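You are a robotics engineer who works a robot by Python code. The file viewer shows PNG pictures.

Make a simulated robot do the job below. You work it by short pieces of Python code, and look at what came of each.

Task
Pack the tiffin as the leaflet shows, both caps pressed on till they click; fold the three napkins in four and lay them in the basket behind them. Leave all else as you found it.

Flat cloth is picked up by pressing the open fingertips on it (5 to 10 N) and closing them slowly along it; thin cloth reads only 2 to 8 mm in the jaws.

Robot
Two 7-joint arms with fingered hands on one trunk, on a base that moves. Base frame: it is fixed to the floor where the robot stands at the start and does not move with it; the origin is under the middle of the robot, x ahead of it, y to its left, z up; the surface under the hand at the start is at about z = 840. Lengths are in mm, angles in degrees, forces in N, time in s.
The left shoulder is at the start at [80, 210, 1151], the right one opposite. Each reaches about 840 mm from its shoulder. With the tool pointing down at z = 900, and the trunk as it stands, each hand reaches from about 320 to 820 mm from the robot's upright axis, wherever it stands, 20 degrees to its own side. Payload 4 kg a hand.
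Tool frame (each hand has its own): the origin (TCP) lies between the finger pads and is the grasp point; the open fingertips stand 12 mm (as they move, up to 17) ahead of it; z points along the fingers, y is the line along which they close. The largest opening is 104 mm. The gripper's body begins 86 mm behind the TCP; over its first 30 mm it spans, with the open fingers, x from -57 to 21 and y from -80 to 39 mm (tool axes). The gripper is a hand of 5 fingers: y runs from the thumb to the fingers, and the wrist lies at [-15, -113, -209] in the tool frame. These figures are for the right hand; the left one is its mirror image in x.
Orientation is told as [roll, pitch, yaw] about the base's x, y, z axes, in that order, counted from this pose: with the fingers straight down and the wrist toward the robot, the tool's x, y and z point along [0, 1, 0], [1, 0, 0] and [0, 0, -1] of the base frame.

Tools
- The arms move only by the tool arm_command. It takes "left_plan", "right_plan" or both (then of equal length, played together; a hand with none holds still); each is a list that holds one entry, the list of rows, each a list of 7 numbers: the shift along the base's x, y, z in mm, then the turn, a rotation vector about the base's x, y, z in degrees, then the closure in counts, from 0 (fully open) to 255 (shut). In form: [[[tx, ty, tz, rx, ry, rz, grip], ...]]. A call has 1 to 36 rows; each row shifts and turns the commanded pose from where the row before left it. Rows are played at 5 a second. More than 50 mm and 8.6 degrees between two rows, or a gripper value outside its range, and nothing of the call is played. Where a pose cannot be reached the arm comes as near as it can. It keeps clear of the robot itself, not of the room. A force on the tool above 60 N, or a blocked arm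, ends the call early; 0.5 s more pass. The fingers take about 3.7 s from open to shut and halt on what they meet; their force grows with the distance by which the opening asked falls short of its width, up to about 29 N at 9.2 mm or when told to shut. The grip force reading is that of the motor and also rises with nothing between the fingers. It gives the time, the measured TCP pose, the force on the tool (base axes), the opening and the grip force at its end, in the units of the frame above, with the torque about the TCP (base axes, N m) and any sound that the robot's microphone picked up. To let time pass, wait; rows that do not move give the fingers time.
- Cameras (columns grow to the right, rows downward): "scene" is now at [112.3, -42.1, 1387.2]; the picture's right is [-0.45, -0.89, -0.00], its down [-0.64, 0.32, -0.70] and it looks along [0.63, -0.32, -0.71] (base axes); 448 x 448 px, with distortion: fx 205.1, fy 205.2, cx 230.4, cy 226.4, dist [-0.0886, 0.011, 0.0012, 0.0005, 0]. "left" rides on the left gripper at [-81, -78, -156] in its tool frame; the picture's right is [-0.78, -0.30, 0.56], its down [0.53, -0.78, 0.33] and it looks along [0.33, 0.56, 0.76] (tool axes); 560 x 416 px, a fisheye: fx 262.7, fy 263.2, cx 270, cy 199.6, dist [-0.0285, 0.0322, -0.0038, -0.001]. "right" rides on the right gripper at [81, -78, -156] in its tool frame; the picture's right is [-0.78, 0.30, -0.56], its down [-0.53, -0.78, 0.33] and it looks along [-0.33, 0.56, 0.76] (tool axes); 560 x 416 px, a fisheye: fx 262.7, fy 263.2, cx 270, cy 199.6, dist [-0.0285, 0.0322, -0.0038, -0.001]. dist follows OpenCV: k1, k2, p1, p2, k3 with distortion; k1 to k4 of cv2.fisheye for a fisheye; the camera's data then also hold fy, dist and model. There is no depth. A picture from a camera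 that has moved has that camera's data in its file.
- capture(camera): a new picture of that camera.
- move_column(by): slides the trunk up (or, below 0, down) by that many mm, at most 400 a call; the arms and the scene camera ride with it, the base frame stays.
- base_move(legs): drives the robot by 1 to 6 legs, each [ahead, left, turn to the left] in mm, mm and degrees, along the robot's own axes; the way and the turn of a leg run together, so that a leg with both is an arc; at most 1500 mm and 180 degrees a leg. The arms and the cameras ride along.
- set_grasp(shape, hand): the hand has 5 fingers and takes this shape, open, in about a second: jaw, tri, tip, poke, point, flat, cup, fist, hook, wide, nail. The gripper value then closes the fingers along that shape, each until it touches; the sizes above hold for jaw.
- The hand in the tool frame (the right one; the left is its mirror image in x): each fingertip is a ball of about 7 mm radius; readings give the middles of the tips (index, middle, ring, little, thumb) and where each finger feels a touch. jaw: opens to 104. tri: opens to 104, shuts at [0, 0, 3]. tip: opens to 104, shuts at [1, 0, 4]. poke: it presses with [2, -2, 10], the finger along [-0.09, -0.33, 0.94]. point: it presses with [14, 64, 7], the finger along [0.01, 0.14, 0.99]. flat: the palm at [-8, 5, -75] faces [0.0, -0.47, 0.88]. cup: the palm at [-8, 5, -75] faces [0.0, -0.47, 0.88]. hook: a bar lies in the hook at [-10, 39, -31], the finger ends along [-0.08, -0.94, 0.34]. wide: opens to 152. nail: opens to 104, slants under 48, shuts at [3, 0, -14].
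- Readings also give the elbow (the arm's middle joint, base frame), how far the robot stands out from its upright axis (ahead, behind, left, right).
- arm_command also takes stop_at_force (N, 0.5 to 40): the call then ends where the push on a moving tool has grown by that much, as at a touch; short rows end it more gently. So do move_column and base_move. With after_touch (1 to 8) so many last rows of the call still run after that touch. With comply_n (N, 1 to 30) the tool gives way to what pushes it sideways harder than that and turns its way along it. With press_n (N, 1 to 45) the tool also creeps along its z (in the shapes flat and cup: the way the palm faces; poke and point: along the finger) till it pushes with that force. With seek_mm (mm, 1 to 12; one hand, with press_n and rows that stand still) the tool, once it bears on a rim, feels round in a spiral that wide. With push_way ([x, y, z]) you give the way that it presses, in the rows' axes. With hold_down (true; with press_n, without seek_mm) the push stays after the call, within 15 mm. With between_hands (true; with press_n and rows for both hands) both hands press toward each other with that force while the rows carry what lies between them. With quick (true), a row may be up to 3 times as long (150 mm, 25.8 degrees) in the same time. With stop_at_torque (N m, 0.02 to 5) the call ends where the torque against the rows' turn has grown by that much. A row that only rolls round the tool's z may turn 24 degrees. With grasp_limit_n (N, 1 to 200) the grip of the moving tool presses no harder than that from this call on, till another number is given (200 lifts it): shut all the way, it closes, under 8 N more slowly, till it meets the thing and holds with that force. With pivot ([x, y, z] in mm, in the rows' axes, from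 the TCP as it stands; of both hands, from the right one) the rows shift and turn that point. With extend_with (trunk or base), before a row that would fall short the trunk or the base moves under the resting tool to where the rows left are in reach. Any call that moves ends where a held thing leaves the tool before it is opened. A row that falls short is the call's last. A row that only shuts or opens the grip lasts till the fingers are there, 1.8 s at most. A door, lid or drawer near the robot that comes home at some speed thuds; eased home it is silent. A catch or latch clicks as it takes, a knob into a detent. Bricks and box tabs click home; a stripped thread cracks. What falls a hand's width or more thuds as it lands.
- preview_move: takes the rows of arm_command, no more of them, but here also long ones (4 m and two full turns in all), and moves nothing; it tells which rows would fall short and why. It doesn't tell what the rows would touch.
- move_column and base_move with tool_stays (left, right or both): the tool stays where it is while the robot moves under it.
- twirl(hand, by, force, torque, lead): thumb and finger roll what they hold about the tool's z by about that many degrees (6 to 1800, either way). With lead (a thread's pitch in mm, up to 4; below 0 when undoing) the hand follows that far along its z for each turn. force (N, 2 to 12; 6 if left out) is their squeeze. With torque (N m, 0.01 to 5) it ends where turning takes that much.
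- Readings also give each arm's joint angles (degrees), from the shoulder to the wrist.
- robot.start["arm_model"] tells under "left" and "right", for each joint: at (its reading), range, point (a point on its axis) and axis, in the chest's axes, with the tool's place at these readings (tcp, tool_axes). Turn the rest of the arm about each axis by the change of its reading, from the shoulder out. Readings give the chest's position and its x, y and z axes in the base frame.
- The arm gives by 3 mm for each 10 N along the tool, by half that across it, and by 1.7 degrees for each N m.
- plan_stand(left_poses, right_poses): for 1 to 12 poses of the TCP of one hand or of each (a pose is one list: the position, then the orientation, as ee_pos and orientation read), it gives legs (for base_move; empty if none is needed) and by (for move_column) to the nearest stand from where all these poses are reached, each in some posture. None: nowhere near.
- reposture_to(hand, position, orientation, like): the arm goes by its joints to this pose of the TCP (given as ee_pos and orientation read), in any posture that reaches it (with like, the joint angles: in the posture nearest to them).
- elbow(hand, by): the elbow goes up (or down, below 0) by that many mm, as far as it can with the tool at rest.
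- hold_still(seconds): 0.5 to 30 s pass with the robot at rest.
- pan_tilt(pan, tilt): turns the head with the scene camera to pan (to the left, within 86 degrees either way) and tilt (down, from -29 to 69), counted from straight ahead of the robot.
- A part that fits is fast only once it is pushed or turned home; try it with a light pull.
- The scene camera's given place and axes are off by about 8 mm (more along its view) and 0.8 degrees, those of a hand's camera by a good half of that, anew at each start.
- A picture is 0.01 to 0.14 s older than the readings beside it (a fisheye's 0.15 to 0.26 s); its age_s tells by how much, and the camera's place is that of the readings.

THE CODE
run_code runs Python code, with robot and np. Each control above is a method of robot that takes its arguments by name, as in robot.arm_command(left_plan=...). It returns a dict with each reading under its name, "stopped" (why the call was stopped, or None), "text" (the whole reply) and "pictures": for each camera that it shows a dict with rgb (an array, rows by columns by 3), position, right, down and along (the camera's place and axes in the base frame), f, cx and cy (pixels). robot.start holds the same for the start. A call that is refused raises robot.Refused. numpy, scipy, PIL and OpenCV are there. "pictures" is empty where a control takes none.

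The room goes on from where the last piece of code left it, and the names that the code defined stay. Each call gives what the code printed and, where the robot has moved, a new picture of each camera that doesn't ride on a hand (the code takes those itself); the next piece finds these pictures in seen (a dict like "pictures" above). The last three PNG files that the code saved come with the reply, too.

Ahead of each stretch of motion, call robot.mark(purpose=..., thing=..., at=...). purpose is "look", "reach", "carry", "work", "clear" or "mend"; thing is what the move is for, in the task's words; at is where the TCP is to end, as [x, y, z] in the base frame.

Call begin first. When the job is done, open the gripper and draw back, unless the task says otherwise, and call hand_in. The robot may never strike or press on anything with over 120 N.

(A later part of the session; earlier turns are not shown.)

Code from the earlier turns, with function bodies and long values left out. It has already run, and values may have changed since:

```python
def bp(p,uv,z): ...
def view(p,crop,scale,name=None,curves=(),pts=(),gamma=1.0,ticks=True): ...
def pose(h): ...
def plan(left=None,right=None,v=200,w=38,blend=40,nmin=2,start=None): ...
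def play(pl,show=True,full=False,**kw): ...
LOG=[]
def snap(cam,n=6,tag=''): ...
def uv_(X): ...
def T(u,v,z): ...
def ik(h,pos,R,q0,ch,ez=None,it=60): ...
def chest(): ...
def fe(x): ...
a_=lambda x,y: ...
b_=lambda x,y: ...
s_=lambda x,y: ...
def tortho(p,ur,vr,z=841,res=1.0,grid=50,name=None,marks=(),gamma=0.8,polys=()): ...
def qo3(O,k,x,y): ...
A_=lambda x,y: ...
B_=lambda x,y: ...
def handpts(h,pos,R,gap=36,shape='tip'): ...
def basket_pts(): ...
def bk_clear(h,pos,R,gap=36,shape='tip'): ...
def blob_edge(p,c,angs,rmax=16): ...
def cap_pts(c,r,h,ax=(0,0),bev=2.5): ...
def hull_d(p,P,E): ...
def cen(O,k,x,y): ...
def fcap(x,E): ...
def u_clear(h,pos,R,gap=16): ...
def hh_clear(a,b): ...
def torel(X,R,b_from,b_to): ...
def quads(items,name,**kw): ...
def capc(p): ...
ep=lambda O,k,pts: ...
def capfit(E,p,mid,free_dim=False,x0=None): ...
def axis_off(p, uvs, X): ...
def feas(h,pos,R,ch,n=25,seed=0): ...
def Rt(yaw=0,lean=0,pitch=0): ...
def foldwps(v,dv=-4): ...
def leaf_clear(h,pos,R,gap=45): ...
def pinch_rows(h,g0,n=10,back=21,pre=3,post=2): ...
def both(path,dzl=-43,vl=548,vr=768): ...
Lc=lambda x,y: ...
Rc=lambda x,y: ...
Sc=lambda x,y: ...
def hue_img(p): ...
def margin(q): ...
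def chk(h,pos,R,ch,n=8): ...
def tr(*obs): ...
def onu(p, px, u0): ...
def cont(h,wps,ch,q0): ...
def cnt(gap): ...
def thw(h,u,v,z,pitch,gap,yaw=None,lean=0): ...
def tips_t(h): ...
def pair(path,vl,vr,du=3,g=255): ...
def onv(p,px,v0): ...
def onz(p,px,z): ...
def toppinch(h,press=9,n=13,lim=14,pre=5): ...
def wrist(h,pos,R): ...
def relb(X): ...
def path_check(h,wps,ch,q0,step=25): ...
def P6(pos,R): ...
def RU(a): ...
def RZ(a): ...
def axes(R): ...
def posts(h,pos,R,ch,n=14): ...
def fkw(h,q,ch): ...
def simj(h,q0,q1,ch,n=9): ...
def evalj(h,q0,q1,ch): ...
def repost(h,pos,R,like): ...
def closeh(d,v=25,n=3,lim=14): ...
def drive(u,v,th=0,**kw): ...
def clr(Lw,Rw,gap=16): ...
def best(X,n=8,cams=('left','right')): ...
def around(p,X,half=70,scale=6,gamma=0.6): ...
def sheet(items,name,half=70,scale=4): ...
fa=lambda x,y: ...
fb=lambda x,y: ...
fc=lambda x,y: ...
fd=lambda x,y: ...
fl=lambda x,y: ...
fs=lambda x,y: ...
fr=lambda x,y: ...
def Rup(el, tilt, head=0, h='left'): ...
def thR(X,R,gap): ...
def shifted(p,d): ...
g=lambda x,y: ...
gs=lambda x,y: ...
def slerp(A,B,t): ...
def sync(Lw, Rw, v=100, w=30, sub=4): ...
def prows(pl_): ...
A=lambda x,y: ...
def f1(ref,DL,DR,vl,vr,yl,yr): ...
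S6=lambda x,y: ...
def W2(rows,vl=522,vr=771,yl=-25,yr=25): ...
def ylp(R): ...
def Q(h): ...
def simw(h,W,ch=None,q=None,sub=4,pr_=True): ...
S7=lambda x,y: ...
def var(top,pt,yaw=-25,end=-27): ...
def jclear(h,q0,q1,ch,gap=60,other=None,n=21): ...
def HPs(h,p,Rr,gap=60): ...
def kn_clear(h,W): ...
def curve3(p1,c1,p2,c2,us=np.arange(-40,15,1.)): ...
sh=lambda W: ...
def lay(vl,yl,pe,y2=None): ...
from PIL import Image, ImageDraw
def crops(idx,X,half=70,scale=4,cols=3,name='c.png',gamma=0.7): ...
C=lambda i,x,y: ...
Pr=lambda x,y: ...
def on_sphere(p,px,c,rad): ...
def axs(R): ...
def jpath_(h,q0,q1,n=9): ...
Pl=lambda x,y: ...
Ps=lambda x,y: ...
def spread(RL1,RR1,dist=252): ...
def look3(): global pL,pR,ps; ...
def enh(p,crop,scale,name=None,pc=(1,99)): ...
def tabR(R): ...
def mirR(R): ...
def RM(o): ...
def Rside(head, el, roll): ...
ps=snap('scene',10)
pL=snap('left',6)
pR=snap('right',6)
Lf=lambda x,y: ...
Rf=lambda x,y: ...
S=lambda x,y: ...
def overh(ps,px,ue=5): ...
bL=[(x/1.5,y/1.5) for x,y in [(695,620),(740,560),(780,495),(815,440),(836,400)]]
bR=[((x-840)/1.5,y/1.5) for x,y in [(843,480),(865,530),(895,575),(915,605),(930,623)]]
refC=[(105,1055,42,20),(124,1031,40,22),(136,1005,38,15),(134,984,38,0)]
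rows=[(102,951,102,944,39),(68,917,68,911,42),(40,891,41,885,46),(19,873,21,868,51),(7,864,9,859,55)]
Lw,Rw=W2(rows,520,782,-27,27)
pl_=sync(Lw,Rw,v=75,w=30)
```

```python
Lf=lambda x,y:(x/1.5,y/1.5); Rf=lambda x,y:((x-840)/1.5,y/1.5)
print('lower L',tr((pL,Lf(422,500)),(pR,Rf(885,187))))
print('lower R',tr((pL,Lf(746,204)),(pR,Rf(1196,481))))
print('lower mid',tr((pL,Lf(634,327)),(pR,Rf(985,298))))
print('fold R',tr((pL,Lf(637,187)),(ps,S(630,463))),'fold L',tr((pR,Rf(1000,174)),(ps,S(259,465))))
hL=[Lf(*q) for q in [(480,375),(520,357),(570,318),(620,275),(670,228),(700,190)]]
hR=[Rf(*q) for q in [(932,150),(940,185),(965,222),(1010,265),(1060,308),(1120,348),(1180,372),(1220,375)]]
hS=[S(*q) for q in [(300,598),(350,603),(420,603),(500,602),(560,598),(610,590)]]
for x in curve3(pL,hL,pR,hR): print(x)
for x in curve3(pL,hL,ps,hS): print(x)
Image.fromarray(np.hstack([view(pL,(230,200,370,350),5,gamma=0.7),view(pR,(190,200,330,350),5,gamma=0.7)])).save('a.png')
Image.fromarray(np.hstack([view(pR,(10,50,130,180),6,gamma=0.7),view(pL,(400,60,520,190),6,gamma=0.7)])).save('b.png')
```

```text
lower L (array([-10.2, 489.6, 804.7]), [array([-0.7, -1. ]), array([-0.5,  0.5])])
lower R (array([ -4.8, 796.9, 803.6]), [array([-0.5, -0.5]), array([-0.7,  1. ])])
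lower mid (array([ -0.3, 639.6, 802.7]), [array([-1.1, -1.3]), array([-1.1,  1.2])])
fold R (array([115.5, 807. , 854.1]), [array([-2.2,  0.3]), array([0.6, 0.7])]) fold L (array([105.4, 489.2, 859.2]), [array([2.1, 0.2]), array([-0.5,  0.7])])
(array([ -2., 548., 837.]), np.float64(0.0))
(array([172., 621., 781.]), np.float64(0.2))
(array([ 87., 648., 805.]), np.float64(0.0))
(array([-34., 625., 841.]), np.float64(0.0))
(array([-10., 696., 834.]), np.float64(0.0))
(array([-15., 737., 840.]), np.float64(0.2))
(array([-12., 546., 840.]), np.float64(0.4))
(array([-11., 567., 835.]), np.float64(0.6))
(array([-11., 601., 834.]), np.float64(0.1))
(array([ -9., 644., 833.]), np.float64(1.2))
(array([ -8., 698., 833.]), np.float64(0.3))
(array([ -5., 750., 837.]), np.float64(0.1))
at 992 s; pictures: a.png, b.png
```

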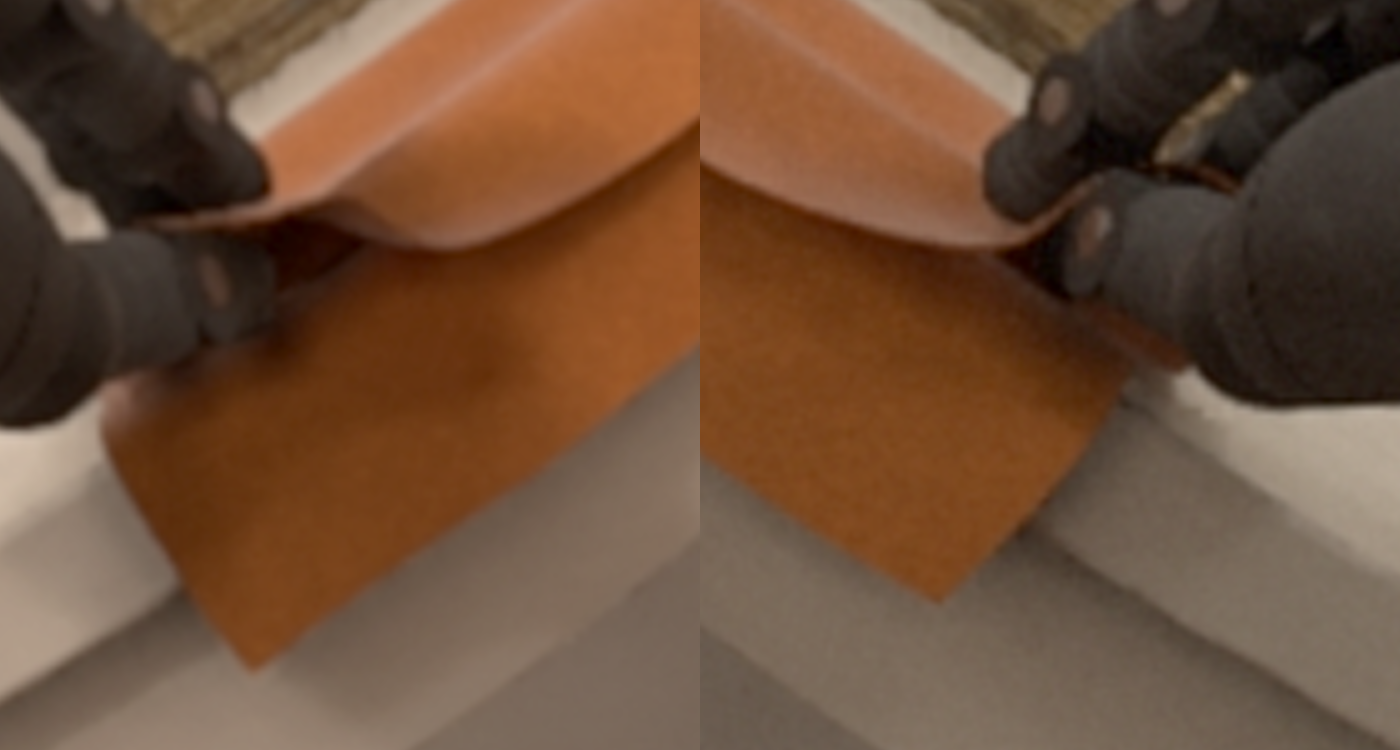

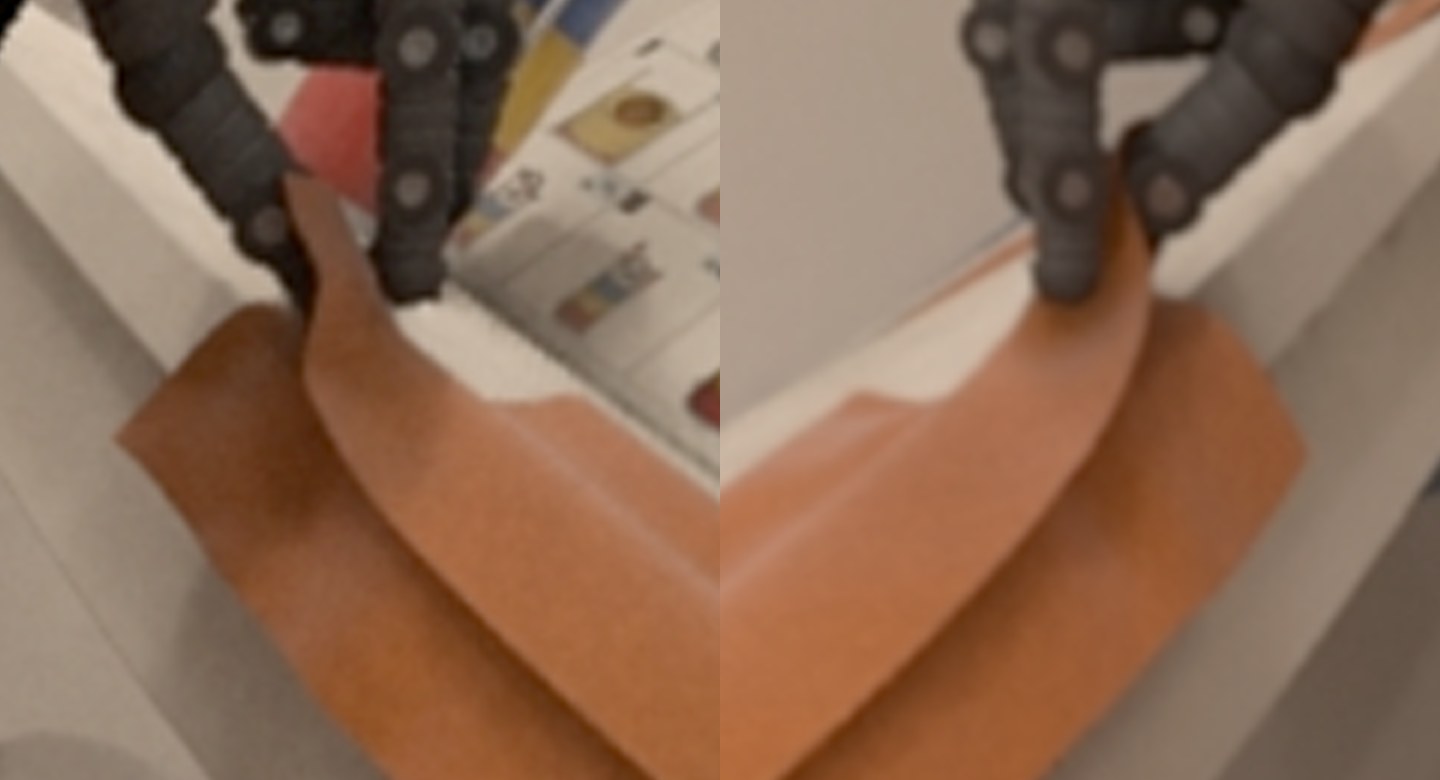

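```python
print(np.round(tips_t('left')[[0,1,4]]),np.round(tips_t('right')[[0,1,4]]))
Lw=[(T(-2,519,862),Rt(-27,0,55),255),thw('left',-6,516,849,55,12,yaw=-27),thw('left',-13,513,846,55,26,yaw=-27),thw('left',-40,503,843,54,32,yaw=-27),thw('left',-85,490,843,52,40,yaw=-27)]
Rw=[(T(0,783,858),Rt(27,0,55),255),thw('right',-5,786,849,55,12,yaw=27),thw('right',-12,789,846,55,26,yaw=27),thw('right',-40,797,845,54,32,yaw=27),thw('right',-85,805,855,50,40,yaw=27)]
pl_=sync(Lw,Rw,v=45,w=25); print(len(pl_['left']),[r[6] for r in pl_['left']]); print(np.round(np.array(pl_['left'])[:,:3],1).tolist())
prows(pl_)
```

```text
[[  7. 528. 864.]
 [ 13. 515. 862.]
 [  3. 518. 852.]] [[  8. 771. 858.]
 [ 16. 794. 856.]
 [  9. 782. 857.]]
16 [255.0, 255.0, 245.0, 232.0, 219.0, 206.0, 194.0, 189.0, 183.0, 177.0, 173.0, 168.0, 164.0, 159.0, 157.0, 156.0]
[[-2.3, 0.6, -0.5], [-5.5, 1.5, -1.3], [-0.2, 0.3, -0.1], [0.6, 0.1, 0.1], [-0.1, 0.3, 0.5], [-1.2, 0.7, 1.5], [-2.0, 1.2, 0.7], [-5.7, 3.8, -0.2], [-8.7, 5.8, -0.4], [-8.5, 5.3, -0.2], [-7.6, 4.5, 0.1], [-7.7, 4.4, 0.4], [-7.8, 4.3, 0.6], [-7.9, 4.1, 0.8], [-4.8, 2.4, 0.6], [-1.6, 0.8, 0.2]]
left hand would fall short: row 2, 8, 9, 10, 11, 12, 13, 14, 16 (row 2: joint 1, 5 at its end (1 is at the shoulder); short by 6.0 mm and 0.0 degrees; another posture of the arm reaches the last pose; with extend_with the robot looks for a place from which the
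at 992 s; pictures: scene
```

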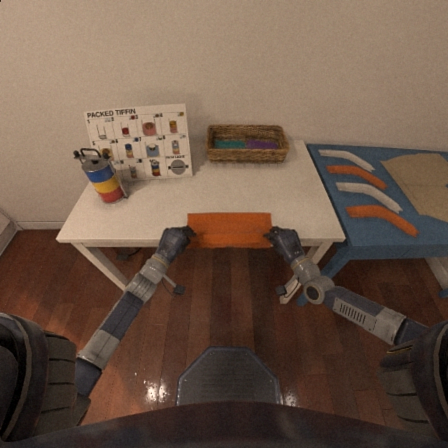

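```python
print([ (j['range']) for j in robot.start['arm_model']['left']['joints']] if isinstance(robot.start['arm_model']['left'],dict) and 'joints' in robot.start['arm_model']['left'] else robot.start['arm_model']['left'].keys())
def relL(dy,dp,dl):
    f=lambda t:dict(yaw=-27+dy*t,lean=dl*t)
    return [(T(-2,519,862),Rt(-27+dy*.25,dl*.25,55+dp*.25),255),thw('left',-6,516,849,55+dp*.35,12,**f(.35)),thw('left',-13,513,846,55+dp*.5,26,**f(.5)),thw('left',-40,503,843,55+dp*.75,32,**f(.75)),thw('left',-85,490,843,55+dp,40,**f(1))]
for dy,dp,dl in [(-15,0,0),(15,0,0),(0,-15,0),(0,12,0),(0,0,15),(0,0,-15),(-15,-15,0),(-15,-10,-15),(-15,-10,15)]:
    W=relL(dy,dp,dl); o=simw('left',W,pr_=False)
    print(dy,dp,dl,np.round(o[-1][0]),[round(float(e),1) for q,e in o],end=' | '); prows({'left':sync(W,Rw,v=45,w=25)['left']})
```

```text
dict_keys(['at', 'range', 'point', 'axis', 'slides', 'tcp', 'tool_axes'])
-15 0 0 [ 105.   42. -130.   93.  162.  -36. -135.] [0.0, 0.0, 0.0, 0.0, 31.9] | left hand would fall short: row 14 (row 14: joint 1, 5 at its end (1 is at the shoulder); short by 7.0 mm and 0.0 degrees; another posture of the arm reaches the last pose; with extend_with the robot looks for a place from which the rows are in reach)
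15 0 0 [ 105.   34. -145.  101.  162.  -33. -170.] [154.5, 197.7, 226.0, 237.5, 252.1] | left hand would fall short: row 2, 8, 9, 10, 11, 12, 13, 14, 15 (row 2: joint 1, 5 at its end (1 is at the shoulder); short by 6.0 mm and 2.0 degrees; another posture of the arm reaches the last pose; with extend_with the robot looks for a place from which the
0 -15 0 [ 105.   43. -137.  109.  162.   -0. -133.] [3.2, 0.0, 0.0, 0.0, 47.0] | left hand would fall short: row 13, 15 (row 13: joint 1, 5 at its end (1 is at the shoulder); short by 10.0 mm and 1.0 degrees; another posture of the arm reaches the last pose; with extend_with the robot looks for a place from which the rows are in reach)
0 12 0 [ 105.   38. -145.   85.  162.  -56. -163.] [72.1, 80.8, 110.8, 189.4, 213.2] | left hand would fall short: row 2, 7, 8, 9, 10, 11, 12, 13, 14, 15 (row 2: joint 1, 5 at its end (1 is at the shoulder); short by 8.0 mm and 2.0 degrees; another posture of the arm reaches the last pose; with extend_with the robot looks for a place from which 
0 0 15 [ 105.   35. -145.  103.  162.  -30. -170.] [133.0, 174.0, 217.2, 222.5, 233.9] | left hand would fall short: row 2, 7, 8, 9, 10, 11, 12, 13, 14, 15 (row 2: joint 1, 5 at its end (1 is at the shoulder); short by 8.0 mm and 2.0 degrees; another posture of the arm reaches the last pose; with extend_with the robot looks for a place from which 
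0 0 -15 [ 105.   40. -131.   92.  162.  -36. -130.] [0.0, 0.0, 0.0, 0.0, 55.7] | left hand would fall short: row 13, 14 (row 13: joint 1, 5 at its end (1 is at the shoulder); short by 11.0 mm and 1.0 degrees; another posture of the arm reaches the last pose; with extend_with the robot looks for a place from which the rows are in reach)
-15 -15 0 [  95.   53. -128.  102.  162.  -14. -123.] [0.0, 0.0, 0.0, 0.0, 0.0] | every row is in reach
-15 -10 -15 [  90.   53. -121.   90.  162.  -37. -112.] [0.0, 0.0, 0.0, 0.0, 0.0] | every row is in reach
-15 -10 15 [ 105.   42. -142.  107.  162.  -14. -153.] [7.3, 0.0, 0.0, 25.9, 116.1] | left hand would fall short: row 10, 11, 12, 13, 14 (row 10: joint 1, 5 at its end (1 is at the shoulder); short by 7.0 mm and 1.0 degrees; another posture of the arm reaches the last pose; with extend_with the robot looks for a place from which the rows are in
at 992 s; pictures: scene
```

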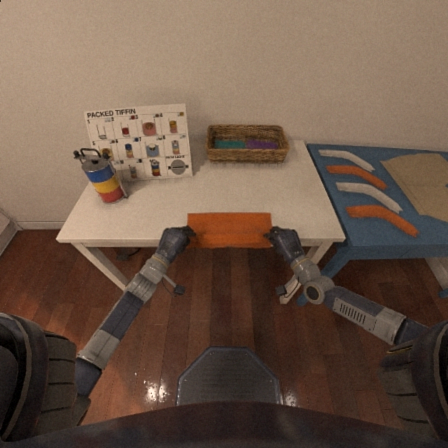

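```python
Lw=relL(-15,-15,0)
pl_=sync(Lw,Rw,v=45,w=25)
if prows(pl_):
    robot.mark(purpose='clear',thing='orange napkin: let go after the first fold',at=[float(x) for x in Rw[-1][0]])
    r=play(pl_,full=True)
look3()
tortho(ps,(-70,200),(440,860),z=845,res=0.5,name='c.png');
```

```text
every row is in reach
  > left joints allow a turn about the tool's z of: [270.0, -20.0]
  > right joints allow a turn about the tool's z of: [20.0, -90.0]
left pos [291.6, -369.4, 862.9] ori [0.1, -40.2, -55.6] F [-0.4, 4.2, 1.5] T [-0.03, 0.17, -0.15] gap 39.1 gf 0.0
   tips [[-9.8, 27.2, 4.2], [8.1, 27.1, 3.9], [25.5, -7.5, -55.8], [36.1, -8.0, -61.7], [-0.5, -28.2, 2.7]] 
    q [99.9, 49.2, -126.5, 102.4, 142.9, -17.2, -107.9] elbow [-43.0, 13.0, 1025.0]
right pos [223.5, -655.4, 879.0] ori [-0.2, -50.2, 13.7] F [1.5, 2.8, 0.4] T [-0.15, 0.2, 0.01] gap 40.0 gf 0.0
   tips [[9.1, 26.5, 3.9], [-9.2, 26.9, 4.2], [-25.0, -7.4, -56.1], [-35.4, -8.7, -61.4], [0.0, -28.2, 3.0]] 
    q [95.0, 54.7, -142.0, 105.4, 68.3, 29.3, -29.6] elbow [-234.0, -867.0, 1051.0]
t 995.9 base [-168.8, -409.0, -13.6] chest [-167.8, -408.2, 1211.7]
at 996 s; pictures: scene, a.png, b.png, c.png
```

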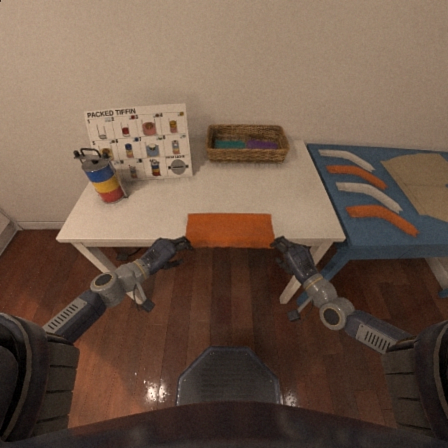

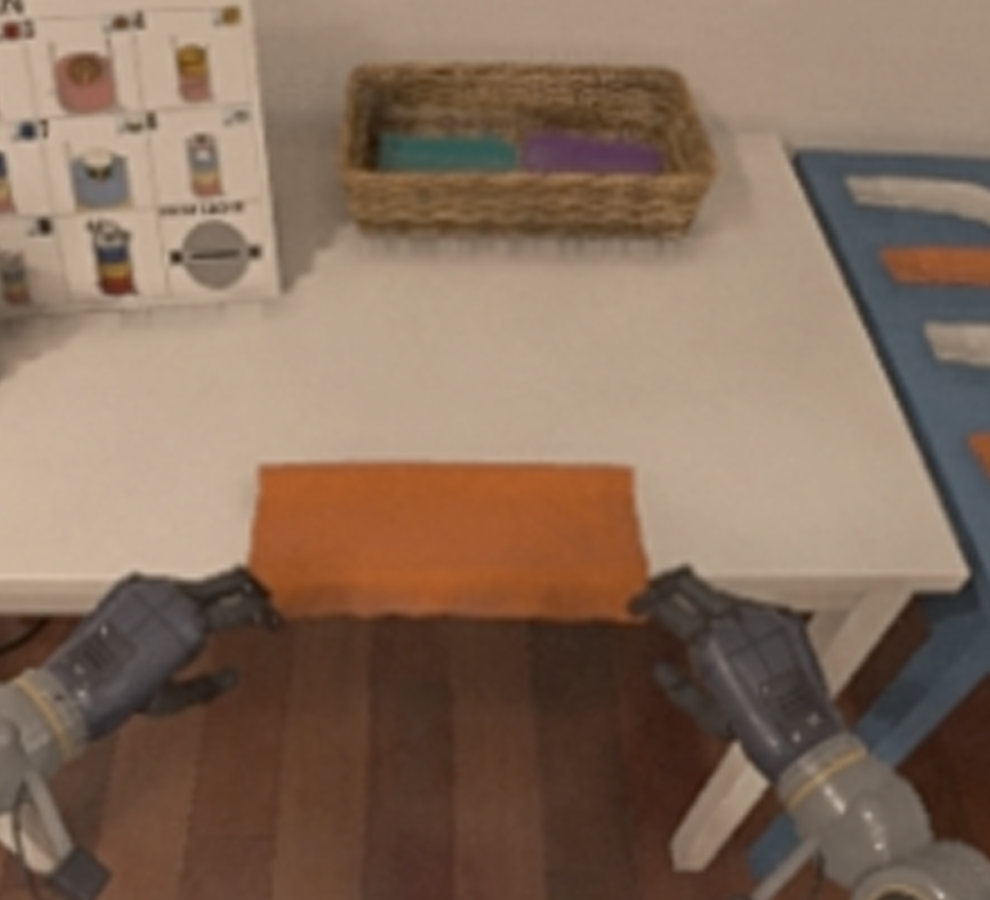

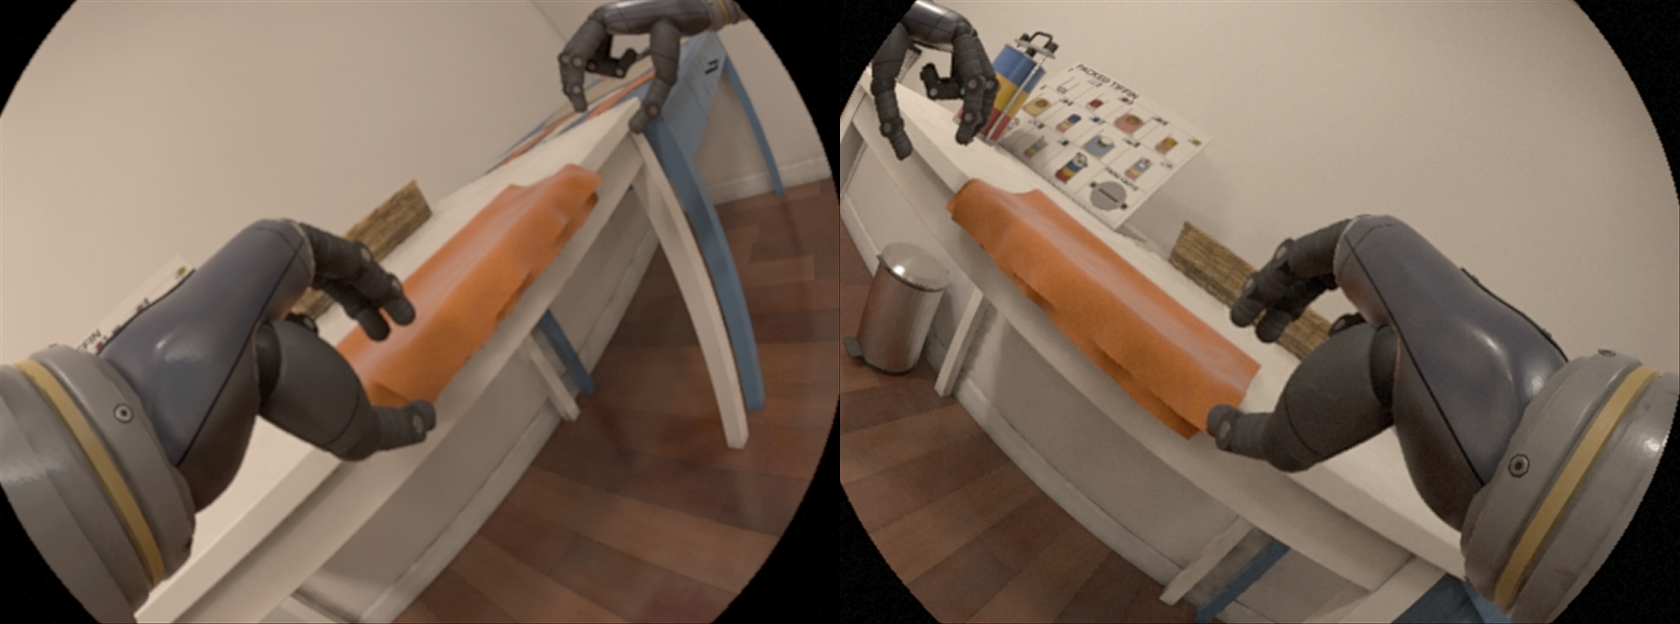

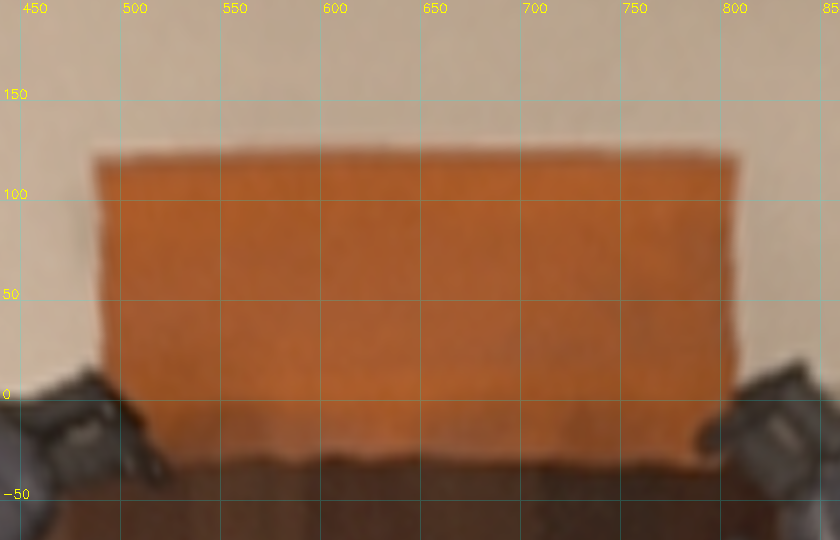

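```python
vn=648
print('lower R',tr((pL,Lf(598,202)),(pR,Rf(1188,438))),'upper R',tr((pL,Lf(600,180)),(pR,Rf(1212,437))))
print('fold R',tr((pL,Lf(511,184)),(ps,S(632,467))),'fold L',tr((pR,Rf(1038,189)),(ps,S(260,467))))
print('upper L',tr((pR,Rf(951,217)),(pL,Lf(420,410))))
Lpre=[thw('left',-95,600,800,60,70,yaw=-28),thw('left',-50,632,779,68,76,yaw=-24),thw('left',0,vn-5,777,70,76,yaw=-24)]
print('cartesian'); _=simw('left',Lpre)
Rpre=[(T(-30,780,935),Rt(40,0,36),cnt(50)),(T(50,715,945),Rt(68,-8,14),cnt(56)),(T(98,vn,900),Rt(90,-10,0),cnt(58)),(T(98,vn,856),Rt(90,-3,0.5),cnt(58))]
_=simw('right',Rpre)
print(axs(RU(-70)@Rt(-17,0,55)))
```

```text
lower R (array([ -2. , 795.6, 799.4]), [array([-1.1, -1.1]), array([-1.5,  1.8])]) upper R (array([-11.4, 808.2, 816.5]), [array([-0.5, -0.5]), array([-0.7,  0.9])])
fold R (array([112.5, 807.8, 852.5]), [array([-1.4,  0.2]), array([0.4, 0.6])]) fold L (array([103.7, 490.7, 859.4]), [array([1.2, 0.2]), array([-0.4,  0.4])])
upper L (array([-11.9, 507.6, 806.3]), [array([ 0.4, -0.4]), array([0.6, 0.6])])
cartesian
left [-78. 609. 839.] [ 105.   23. -145.   88.  162.  -32. -170.] err 135.4 margin 2.0
left [-37. 638. 823.] [ 105.   14. -145.   71.  162.  -44. -170.] err 159.0 margin 2.0
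left [ 12. 648. 821.] [ 105.    2. -134.   62.  162.  -45. -170.] err 109.8 margin 2.0
right [-30. 780. 935.] [  86.   52. -109.  110.   78.  -17.  -31.] err 0.0 margin 21.0
right [ 50. 715. 945.] [ 43.  71. -88.  84.  94. -43. -40.] err 0.0 margin 53.0
right [ 98. 648. 900.] [ 15.  75. -84.  50. 104. -58. -68.] err 0.0 margin 48.0
right [ 98. 648. 856.] [  8.  71. -81.  34. 108. -63. -76.] err 0.0 margin 32.0
[[ 0.3 -0.3 -0.9]
 [ 0.6 -0.7  0.4]
 [ 0.8  0.6  0. ]]
at 996 s; pictures: none, as the robot has not moved
```

```python
ch=chest()
wp0=thw('left',-95,622,790,64,40,yaw=-26)
cands=[]
for like in ([72,48,-132,92,80,30,-35],[60,30,-110,80,60,30,-10],[50,40,-120,80,50,40,-10],[60,60,-130,80,80,50,-30]):
    q,e=ik('left',wp0[0],wp0[1],np.array(like,float),ch); print(np.round(q),round(float(e),1),jclear('left',Q('left'),q,ch,40)[:2]); cands.append(q)
qL=cands[0]
jpath_('left',Q('left'),qL)
def simq(h,W,q,p0,R0_,sub=4):
    for w in W:
        for k in range(1,sub+1):
            t=k/sub; q,e=ik(h,p0+(w[0]-p0)*t,slerp(R0_,w[1],t),q,ch)
        p0,R0_=w[0],w[1]; print('  ',h,np.round(uv_(w[0])),np.round(q),'err',round(float(e),1),'m',np.round(margin(q)))
    return q
Lsc=[thw('left',-45,636,777,69,76,yaw=-24),thw('left',0,vn-5,777,70,76,yaw=-24),thw('left',-1,vn-5,796,68,68,yaw=-24),thw('left',-3,vn-5,812,65,56,yaw=-24),thw('left',-7,vn-5,824,62,46,yaw=-24),thw('left',-13,vn-5,833,60,38,yaw=-24),(T(-6,vn,850),Rt(-25,0,58),255)]
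def lay2(un=-2,uf=98,off=2,roll=-65):
    Lw=[];Rw=[]
    for v,z,t in [(vn+4,900,0),(vn+14,960,0),(vn+25,1008,0),(684,984,0.05),(634,968,0.25),(577,918,0.65),(530,868,1.0)]:
        s=min(1,(z-850)/100) if t==0 else 1
        Lw.append((T(-6+(un+6)*s,v+off*s,z),RU(roll*t)@Rt(-25+8*s,0,58-3*s),255))
        Rw.append((T(uf,v,z+(6 if t==0 else 4)),Rt(90,-3-14*s,0.5-20.5*t),255))
    return Lw,Rw
L2w,R2w=lay2()
q=simq('left',Lsc+L2w,qL,wp0[0],wp0[1])
q=simq('right',Rpre+R2w,Q('right'),*pose('right'))
print(kn_clear('left',L2w)); print([hh_clear(a[:2],b[:2]) for a,b in zip(L2w,R2w)])
```

```text
[  70.   32. -145.   80.   70.   62.  -39.] 17.1 (-10, 1000000000)
[  74.   31. -145.   80.   67.   59.  -38.] 21.4 (-10, 1000000000)
[  73.   31. -145.   80.   67.   60.  -38.] 20.7 (-10, 1000000000)
[  64.   34. -145.   80.   75.   65.  -40.] 13.9 (-10, 1000000000)
   0.0 [-72. 502. 863.] zmin 838 vmax 524 umax -49
   0.12 [-64. 502. 821.] zmin 797 vmax 525 umax -39
   0.25 [-56. 502. 789.] zmin 766 vmax 525 umax -29
   0.38 [-48. 505. 769.] zmin 747 vmax 542 umax -21
   0.5 [-41. 513. 761.] zmin 737 vmax 564 umax -13
   0.62 [-37. 529. 763.] zmin 739 vmax 586 umax -10
   0.75 [-39. 552. 776.] zmin 749 vmax 607 umax -14
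   0.88 [-51. 583. 797.] zmin 767 vmax 628 umax -28
   1.0 [-75. 619. 824.] zmin 764 vmax 646 umax -55
   left [-32. 642. 821.] [  58.   26. -128.   69.   63.   61.  -32.] err 0.0 m 19.0
   left [ 12. 648. 821.] [  44.   25. -112.   61.   61.   58.  -27.] err 0.0 m 35.0
   left [ 11. 648. 836.] [  50.   26. -115.   68.   63.   53.  -31.] err 0.0 m 32.0
   left [  8. 648. 846.] [  55.   26. -117.   74.   66.   47.  -36.] err 0.0 m 30.0
   left [  4. 648. 853.] [  60.   26. -119.   80.   70.   42.  -42.] err 0.0 m 28.0
   left [ -3. 647. 858.] [  64.   26. -122.   83.   73.   39.  -47.] err 0.0 m 25.0
   left [ -6. 648. 850.] [  65.   27. -123.   84.   74.   37.  -47.] err 0.0 m 24.0
   left [ -4. 653. 900.] [  74.   20. -122.   95.   88.   29.  -71.] err 0.0 m 25.0
   left [ -2. 664. 960.] [  75.   10. -117.  104.  113.   28. -107.] err 0.0 m 30.0
   left [  -2.  675. 1008.] [  73.   -2. -108.  110.  132.   25. -138.] err 0.0 m 32.0
   left [ -2. 686. 984.] [  70.    1. -109.  105.  116.   25. -116.] err 0.0 m 37.0
   left [ -2. 636. 968.] [  77.   20. -122.  104.  100.   32.  -71.] err 0.0 m 25.0
   left [ -2. 579. 918.] [  78.   30. -130.   91.   76.   48.   -9.] err 0.0 m 17.0
   left [ -2. 532. 868.] [  73.   29. -131.   73.   71.   63.   27.] err 0.0 m 16.0
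   right [-30. 780. 935.] [  86.   52. -109.  110.   78.  -17.  -31.] err 0.0 m 21.0
   right [ 50. 715. 945.] [ 43.  71. -88.  84.  94. -43. -40.] err 0.0 m 53.0
   right [ 98. 648. 900.] [ 15.  75. -84.  50. 104. -58. -68.] err 0.0 m 48.0
   right [ 98. 648. 856.] [  8.  71. -81.  34. 108. -63. -76.] err 0.0 m 32.0
   right [ 98. 652. 906.] [ 16.  75. -84.  51. 104. -59. -68.] err 0.0 m 49.0
   right [ 98. 662. 966.] [ 22.  80. -84.  63. 101. -56. -62.] err 0.0 m 44.0
   right [  98.  673. 1014.] [ 23.  85. -81.  64. 103. -61. -61.] err 0.0 m 39.0
   right [ 98. 684. 988.] [ 24.  83. -83.  64. 102. -60. -62.] err 0.0 m 41.0
   right [ 98. 634. 972.] [ 15.  84. -86.  60.  98. -58. -56.] err 0.0 m 40.0
   right [ 98. 577. 922.] [  0.  83. -92.  48.  93. -56. -52.] err 0.0 m 41.0
   right [ 98. 530. 872.] [-17.  80. -94.  27.  92. -57. -55.] err 0.0 m 25.0
[np.float64(83.3), np.float64(142.8), np.float64(190.4), np.float64(164.6), np.float64(138.0), np.float64(64.9), np.float64(20.0)]
[69, 59, 59, 57, 55, 53, 54]
at 996 s; pictures: none, as the robot has not moved
```

```python
def jc2(h,q0,q1,gap=40,n=25):
    md=1e9
    for t in np.linspace(0,1,n):
        out=fkw(h,q0+(q1-q0)*t,ch); X,rr=HPs(h,out[0],out[1],gap)[:2]; U=np.array([uv_(x) for x in X])
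        du=np.maximum(-14-U[:,0],0); dz=np.maximum(U[:,2]-850,0)+np.maximum(797-U[:,2],0)
        du2=np.maximum(28-U[:,0],0)
        md=min(md,(np.hypot(du,dz)-rr).min(),(du2-rr).min())
    return round(md)
out=[]
for u in(-70,-90,-110):
  for v in(520,570,620):
    for z in(830,870):
      for p in(45,58):
        for like in ([72,48,-132,92,80,30,-35],[80,60,-130,95,95,35,-50]):
            q,e=ik('left',T(u,v,z),Rt(-30,0,p),np.array(like,float),ch)
            if e<0.5: out.append((jc2('left',Q('left'),q),u,v,z,p,np.round(q).tolist(),int(margin(q))))
out.sort(key=lambda x:-x[0])
for o in out[:22]: print(o)
```

```text
(39, -90, 570, 870, 45, [92.0, 47.0, -144.0, 110.0, 94.0, 25.0, -62.0], 2)
(38, -90, 520, 870, 45, [90.0, 58.0, -144.0, 109.0, 83.0, 29.0, -42.0], 2)
(37, -90, 570, 870, 45, [82.0, 52.0, -144.0, 110.0, 99.0, 34.0, -60.0], 2)
(37, -90, 620, 870, 45, [89.0, 38.0, -144.0, 109.0, 105.0, 27.0, -79.0], 2)
(33, -90, 620, 830, 45, [77.0, 41.0, -144.0, 101.0, 97.0, 37.0, -63.0], 2)
(33, -90, 620, 870, 45, [77.0, 43.0, -142.0, 109.0, 107.0, 36.0, -74.0], 4)
(29, -70, 570, 870, 45, [89.0, 46.0, -139.0, 108.0, 96.0, 22.0, -63.0], 7)
(27, -70, 570, 870, 45, [79.0, 52.0, -140.0, 108.0, 101.0, 32.0, -59.0], 7)
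(27, -70, 620, 870, 45, [85.0, 37.0, -138.0, 106.0, 108.0, 25.0, -80.0], 8)
(26, -70, 520, 870, 45, [88.0, 57.0, -140.0, 107.0, 85.0, 26.0, -42.0], 6)
(26, -70, 520, 870, 45, [82.0, 60.0, -142.0, 107.0, 89.0, 32.0, -42.0], 5)
(25, -70, 570, 830, 45, [84.0, 45.0, -142.0, 100.0, 85.0, 28.0, -50.0], 5)
(24, -70, 570, 830, 45, [77.0, 49.0, -142.0, 100.0, 91.0, 35.0, -50.0], 4)
(24, -70, 620, 830, 45, [83.0, 35.0, -140.0, 99.0, 93.0, 27.0, -64.0], 6)
(23, -70, 520, 830, 45, [83.0, 55.0, -143.0, 99.0, 79.0, 32.0, -35.0], 3)
(23, -70, 520, 830, 45, [80.0, 57.0, -144.0, 99.0, 83.0, 36.0, -36.0], 2)
(23, -70, 620, 870, 45, [74.0, 43.0, -137.0, 106.0, 110.0, 34.0, -74.0], 9)
(21, -70, 620, 830, 45, [74.0, 40.0, -139.0, 99.0, 99.0, 34.0, -63.0], 7)
(11, -70, 570, 870, 58, [81.0, 47.0, -145.0, 98.0, 72.0, 44.0, -36.0], 2)
(11, -70, 570, 870, 58, [77.0, 49.0, -145.0, 98.0, 75.0, 47.0, -37.0], 2)
(11, -70, 620, 870, 58, [78.0, 39.0, -142.0, 97.0, 75.0, 41.0, -45.0], 4)
(10, -70, 620, 870, 58, [73.0, 41.0, -142.0, 97.0, 79.0, 45.0, -46.0], 4)
at 996 s; pictures: none, as the robot has not moved
```

```python
tp,tR=T(-78,605,836),Rt(-28,0,47)
q,e=ik('left',tp,tR,np.array([80,43,-141,100,92,32,-58.]),ch); print(np.round(q),e,jc2('left',Q('left'),q))
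Lsc=[thw('left',-70,628,784,57,62,yaw=-26),thw('left',-38,638,777,67,76,yaw=-24),thw('left',0,vn-5,777,70,76,yaw=-24)]
_=simq('left',Lsc,q,tp,tR)
if e<0.5:
    robot.mark(purpose='reach',thing='orange napkin: middle of the hem, for the second fold',at=[float(x) for x in T(-6,vn,850)])
    r=repost('left',tp,tR,q)
    pl_=sync(Lsc,Rpre[:3],v=130,w=36); print(len(pl_['left'])); ok=prows(pl_)
```

```text
[  81.   40. -144.  100.   92.   35.  -60.] 0.004507150627840316 28
   left [-53. 636. 818.] [  71.   31. -138.   84.   75.   46.  -44.] err 0.0 m 9.0
   left [-24. 644. 821.] [  59.   25. -126.   70.   63.   56.  -33.] err 0.0 m 21.0
   left [ 12. 648. 821.] [  45.   24. -111.   61.   59.   57.  -27.] err 0.0 m 36.0
left pos [261.0, -465.9, 835.8] ori [-0.2, -46.9, -41.3] F [-0.2, 5.0, 2.0] T [0.13, 0.4, -0.42] gap 39.1 gf 0.1
   tips [[-9.8, 27.2, 4.2], [8.1, 27.1, 3.9], [25.5, -7.5, -55.8], [36.1, -8.0, -61.7], [-0.5, -28.2, 2.7]] 
    q [81.7, 40.3, -144.2, 100.2, 91.0, 34.9, -58.6] elbow [24.0, -27.0, 994.0]
t 998.3 base [-168.8, -409.0, -13.6] chest [-168.0, -408.6, 1212.0]
15
every row is in reach
at 998 s; pictures: scene
```

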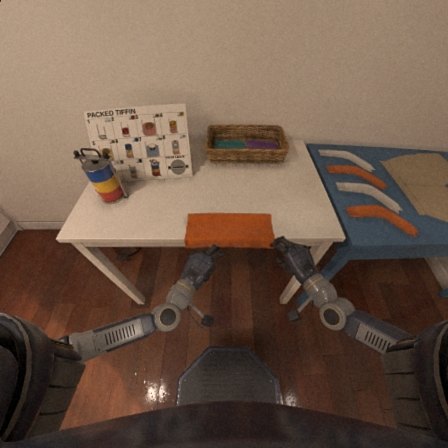

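```python
Lsc=[thw('left',-76,628,784,58,70,yaw=-26),thw('left',-42,638,777,68,81,yaw=-24),thw('left',3,vn-5,777,70,80,yaw=-24)]
pl_=sync(Lsc,Rpre[:3],v=120,w=34)
if prows(pl_): r=play(pl_,full=True)
ps=snap('scene',8); pL=snap('left',5); pR=snap('right',5)
Image.fromarray(np.hstack([view(pL,(0,0,560,416),1.5,gamma=0.7),view(pR,(0,0,560,416),1.5,gamma=0.7)])).save('b.png')
print(np.round(tips_t('left')),np.round(tips_t('right')))
```

```text
every row is in reach
  > left joints allow a turn about the tool's z of: [320.0, -160.0]
  > right joints allow a turn about the tool's z of: [30.0, -40.0]
left pos [341.4, -530.9, 822.9] ori [-0.3, -70.1, -37.2] F [-1.7, 5.1, 3.1] T [0.38, 0.59, -0.26] gap 80.8 gf 0.1
   tips [[-8.9, 47.4, 2.9], [7.3, 46.8, 4.7], [25.5, -7.5, -55.8], [36.1, -8.0, -61.7], [0.0, -48.2, 2.8]] 
    q [46.1, 23.7, -110.2, 61.8, 57.3, 56.7, -26.1] elbow [55.0, -139.0, 940.0]
right pos [421.6, -549.6, 899.6] ori [-9.9, 0.1, 76.5] F [-1.8, -1.8, 2.1] T [-0.13, -0.22, 0.05] gap 57.7 gf 0.1
   tips [[9.2, 36.2, 3.8], [-8.8, 36.7, 3.9], [-25.0, -7.4, -56.1], [-35.4, -8.7, -61.4], [0.1, -37.0, 4.2]] 
    q [14.9, 73.9, -82.4, 51.4, 101.0, -58.6, -66.5] elbow [102.0, -786.0, 1126.0]
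t 1002.3 base [-168.8, -409.0, -13.6] chest [-166.3, -408.6, 1211.8]
[[ 29. 665. 866.]
 [ 37. 650. 865.]
 [-24. 603. 835.]
 [-25. 591. 836.]
 [  3. 643. 777.]] [[ 90. 612. 894.]
 [107. 612. 897.]
 [113. 656. 959.]
 [122. 657. 966.]
 [ 98. 686. 896.]]
at 1002 s; pictures: scene, b.png
```

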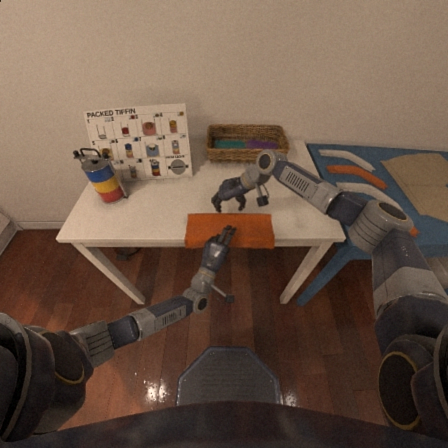

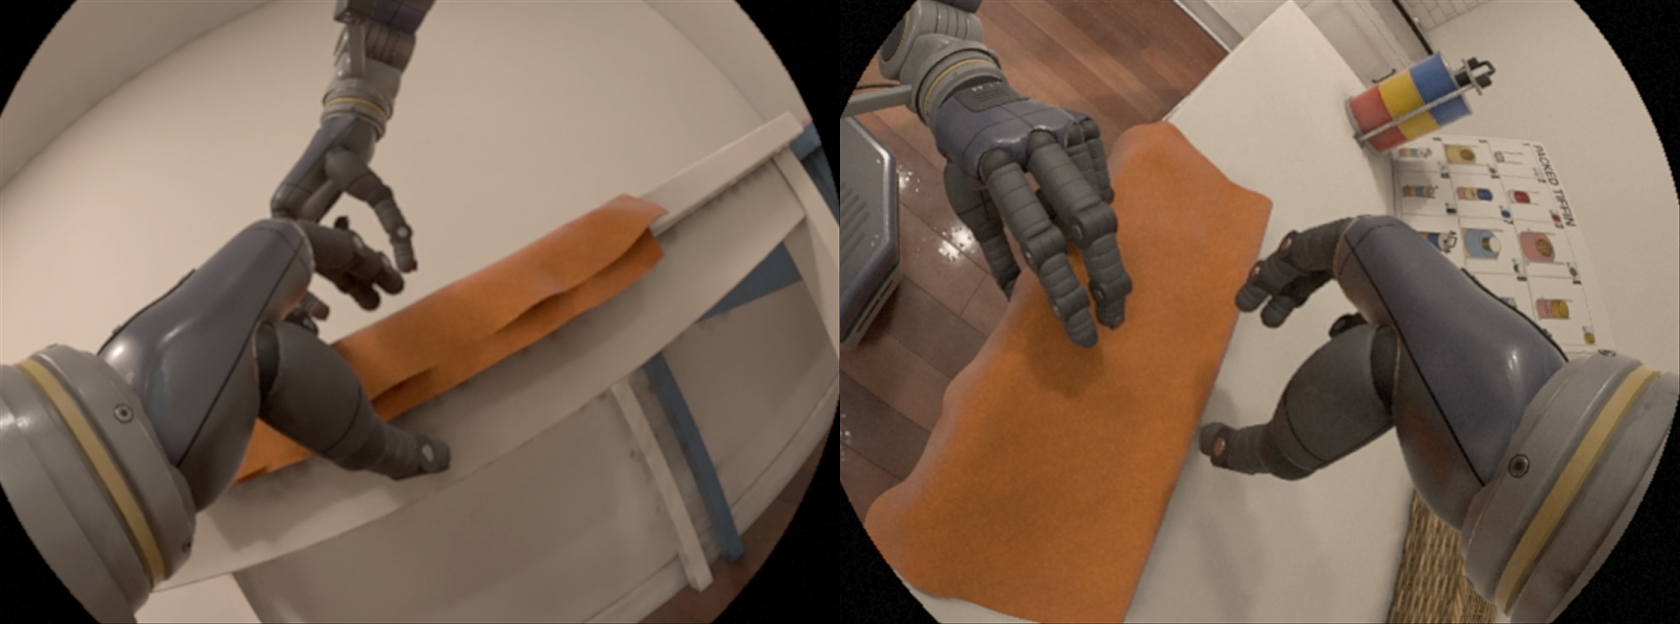

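```python
print([(i,LOG[i]['cam']) for i in range(len(LOG)-7,len(LOG))])
pLo=[p for p in LOG[-7:] if p['cam']=='left'][-2]
hN=[(x/1.5,y/1.5) for x,y in [(390,419),(420,405),(460,384),(500,361),(560,329),(620,288),(662,253)]]
hO=[(x/1.5,y/1.5) for x,y in [(437,400),(470,358),(497,327),(525,292),(560,250),(598,202)]]
for x in curve3(pL,hN,pLo,hO): print(x)
for yaw in(-24,-12,0):
    W=[thw('left',13,vn-3,788,76,78,yaw=yaw),thw('left',8,vn-3,802,76,72,yaw=yaw),thw('left',-2,vn-3,811,72,62,yaw=yaw),thw('left',-10,vn-3,820,67,52,yaw=yaw),thw('left',-15,vn-3,830,62,42,yaw=yaw),(T(-6,vn,850),Rt(-25,0,58),255)]
    print(yaw,kn_clear('left',W))
print(kn_clear('left',[(pose('left')[0],pose('left')[1],0)]))
view(pL,(200,190,380,340),6,'a.png',gamma=0.7);
```

```text
[(492, 'right'), (493, 'scene'), (494, 'left'), (495, 'right'), (496, 'scene'), (497, 'left'), (498, 'right')]
(array([ -1., 634., 800.]), np.float64(0.8))
(array([ -0., 649., 799.]), np.float64(0.4))
(array([ -2., 669., 800.]), np.float64(0.7))
(array([ -1., 690., 799.]), np.float64(1.0))
(array([ -2., 723., 798.]), np.float64(0.2))
(array([ -4., 762., 799.]), np.float64(1.0))
(array([ -6., 793., 800.]), np.float64(6.1))
-24 [np.float64(4.4), np.float64(16.8), np.float64(25.7), np.float64(33.8), np.float64(41.4), np.float64(36.6)]
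-12 [np.float64(8.9), np.float64(20.8), np.float64(30.2), np.float64(38.2), np.float64(45.5), np.float64(36.6)]
0 [np.float64(14.9), np.float64(25.6), np.float64(35.1), np.float64(43.1), np.float64(50.0), np.float64(36.6)]
[np.float64(3.6)]
at 1002 s; pictures: a.png
```

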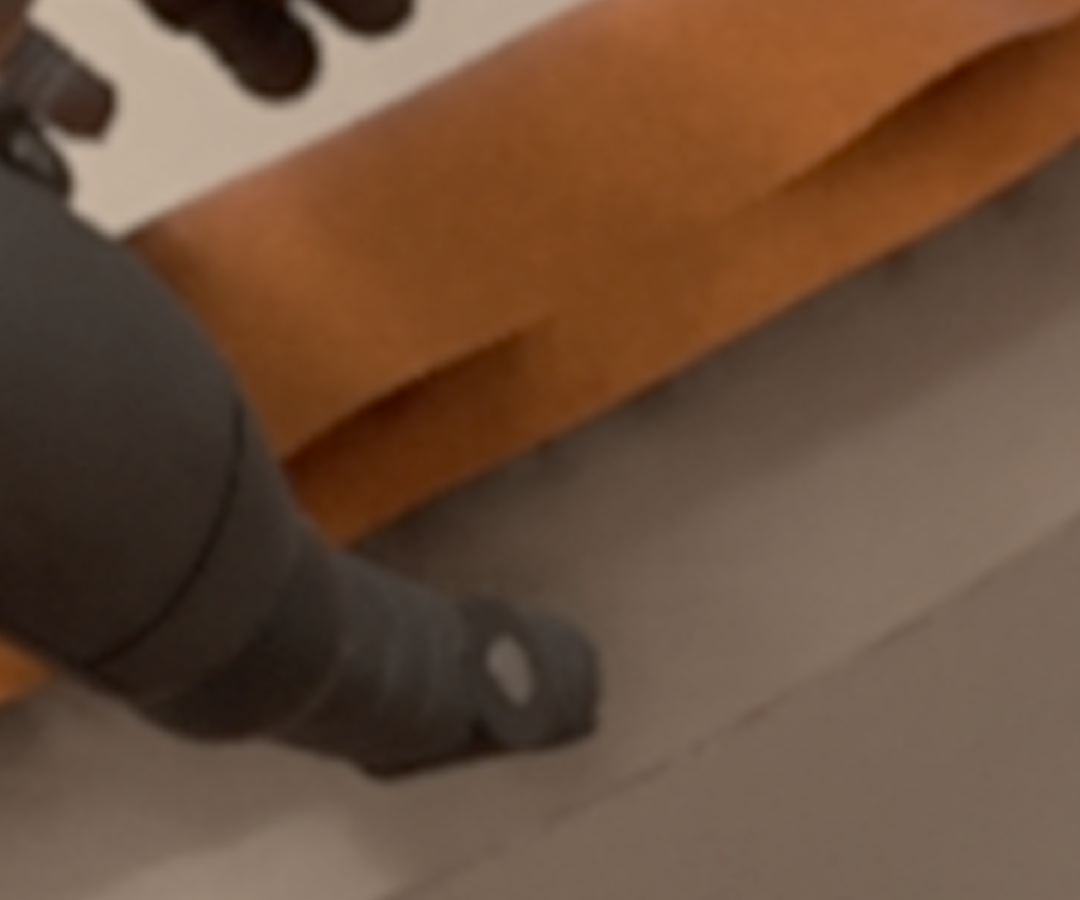

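```python
W=[thw('left',5,vn-4,786,76,84,yaw=-15),thw('left',15,vn-2,790,80,84,yaw=-8),thw('left',11,vn-2,802,80,76,yaw=-8),thw('left',-2,vn-3,810,76,66,yaw=-12),thw('left',-10,vn-4,819,69,54,yaw=-18),thw('left',-14,vn-5,830,62,42,yaw=-23)]
print(kn_clear('left',W)); _=simw('left',W)
pl_=plan(W,None,v=30,w=18,blend=4); print(len(pl_['left']))
if prows(pl_): r=play(pl_,full=True)
pL=snap('left',5); pR=snap('right',5)
Image.fromarray(np.hstack([view(pL,(170,130,400,340),3.5,gamma=0.7),view(pR,(20,60,250,270),3.5,gamma=0.7)])).save('b.png')
print(np.round(tips_t('left')))
```

```text
[np.float64(14.1), np.float64(13.9), np.float64(22.8), np.float64(31.9), np.float64(36.2), np.float64(41.2)]
left [ 14. 646. 835.] [ 36.  18. -98.  57.  57.  66. -32.] err 0.0 margin 49.0
left [ 21. 647. 840.] [ 16.  18. -83.  50.  63.  76. -36.] err 0.0 margin 39.0
left [ 16. 647. 848.] [ 20.  17. -85.  53.  61.  74. -38.] err 0.0 margin 41.0
left [  5. 646. 851.] [  42.   14. -100.   62.   55.   64.  -37.] err 0.0 margin 47.0
left [ -1. 647. 853.] [  59.   19. -118.   73.   61.   52.  -40.] err 0.0 margin 29.0
left [ -4. 647. 857.] [  66.   24. -123.   82.   68.   41.  -44.] err 0.0 margin 24.0
16
every row is in reach
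  > left joints allow a turn about the tool's z of: [310.0, -210.0]
left pos [322.9, -524.3, 857.4] ori [0.9, -62.0, -36.9] F [0.2, 5.3, 1.9] T [0.16, 0.37, -0.58] gap 41.2 gf 0.0
   tips [[-8.9, 27.0, 3.2], [8.7, 27.7, 4.5], [24.6, -6.6, -54.8], [36.1, -8.0, -61.7], [0.1, -27.9, 3.2]] 
    q [67.4, 23.7, -123.8, 82.4, 67.6, 40.7, -44.3] elbow [22.0, -107.0, 942.0]
t 1005.9 base [-168.8, -409.0, -13.6] chest [-166.3, -408.5, 1211.8]
[[  7. 661. 880.]
 [ 15. 645. 880.]
 [-42. 604. 878.]
 [-44. 591. 880.]
 [-13. 642. 831.]]
at 1006 s; pictures: scene, b.png
```

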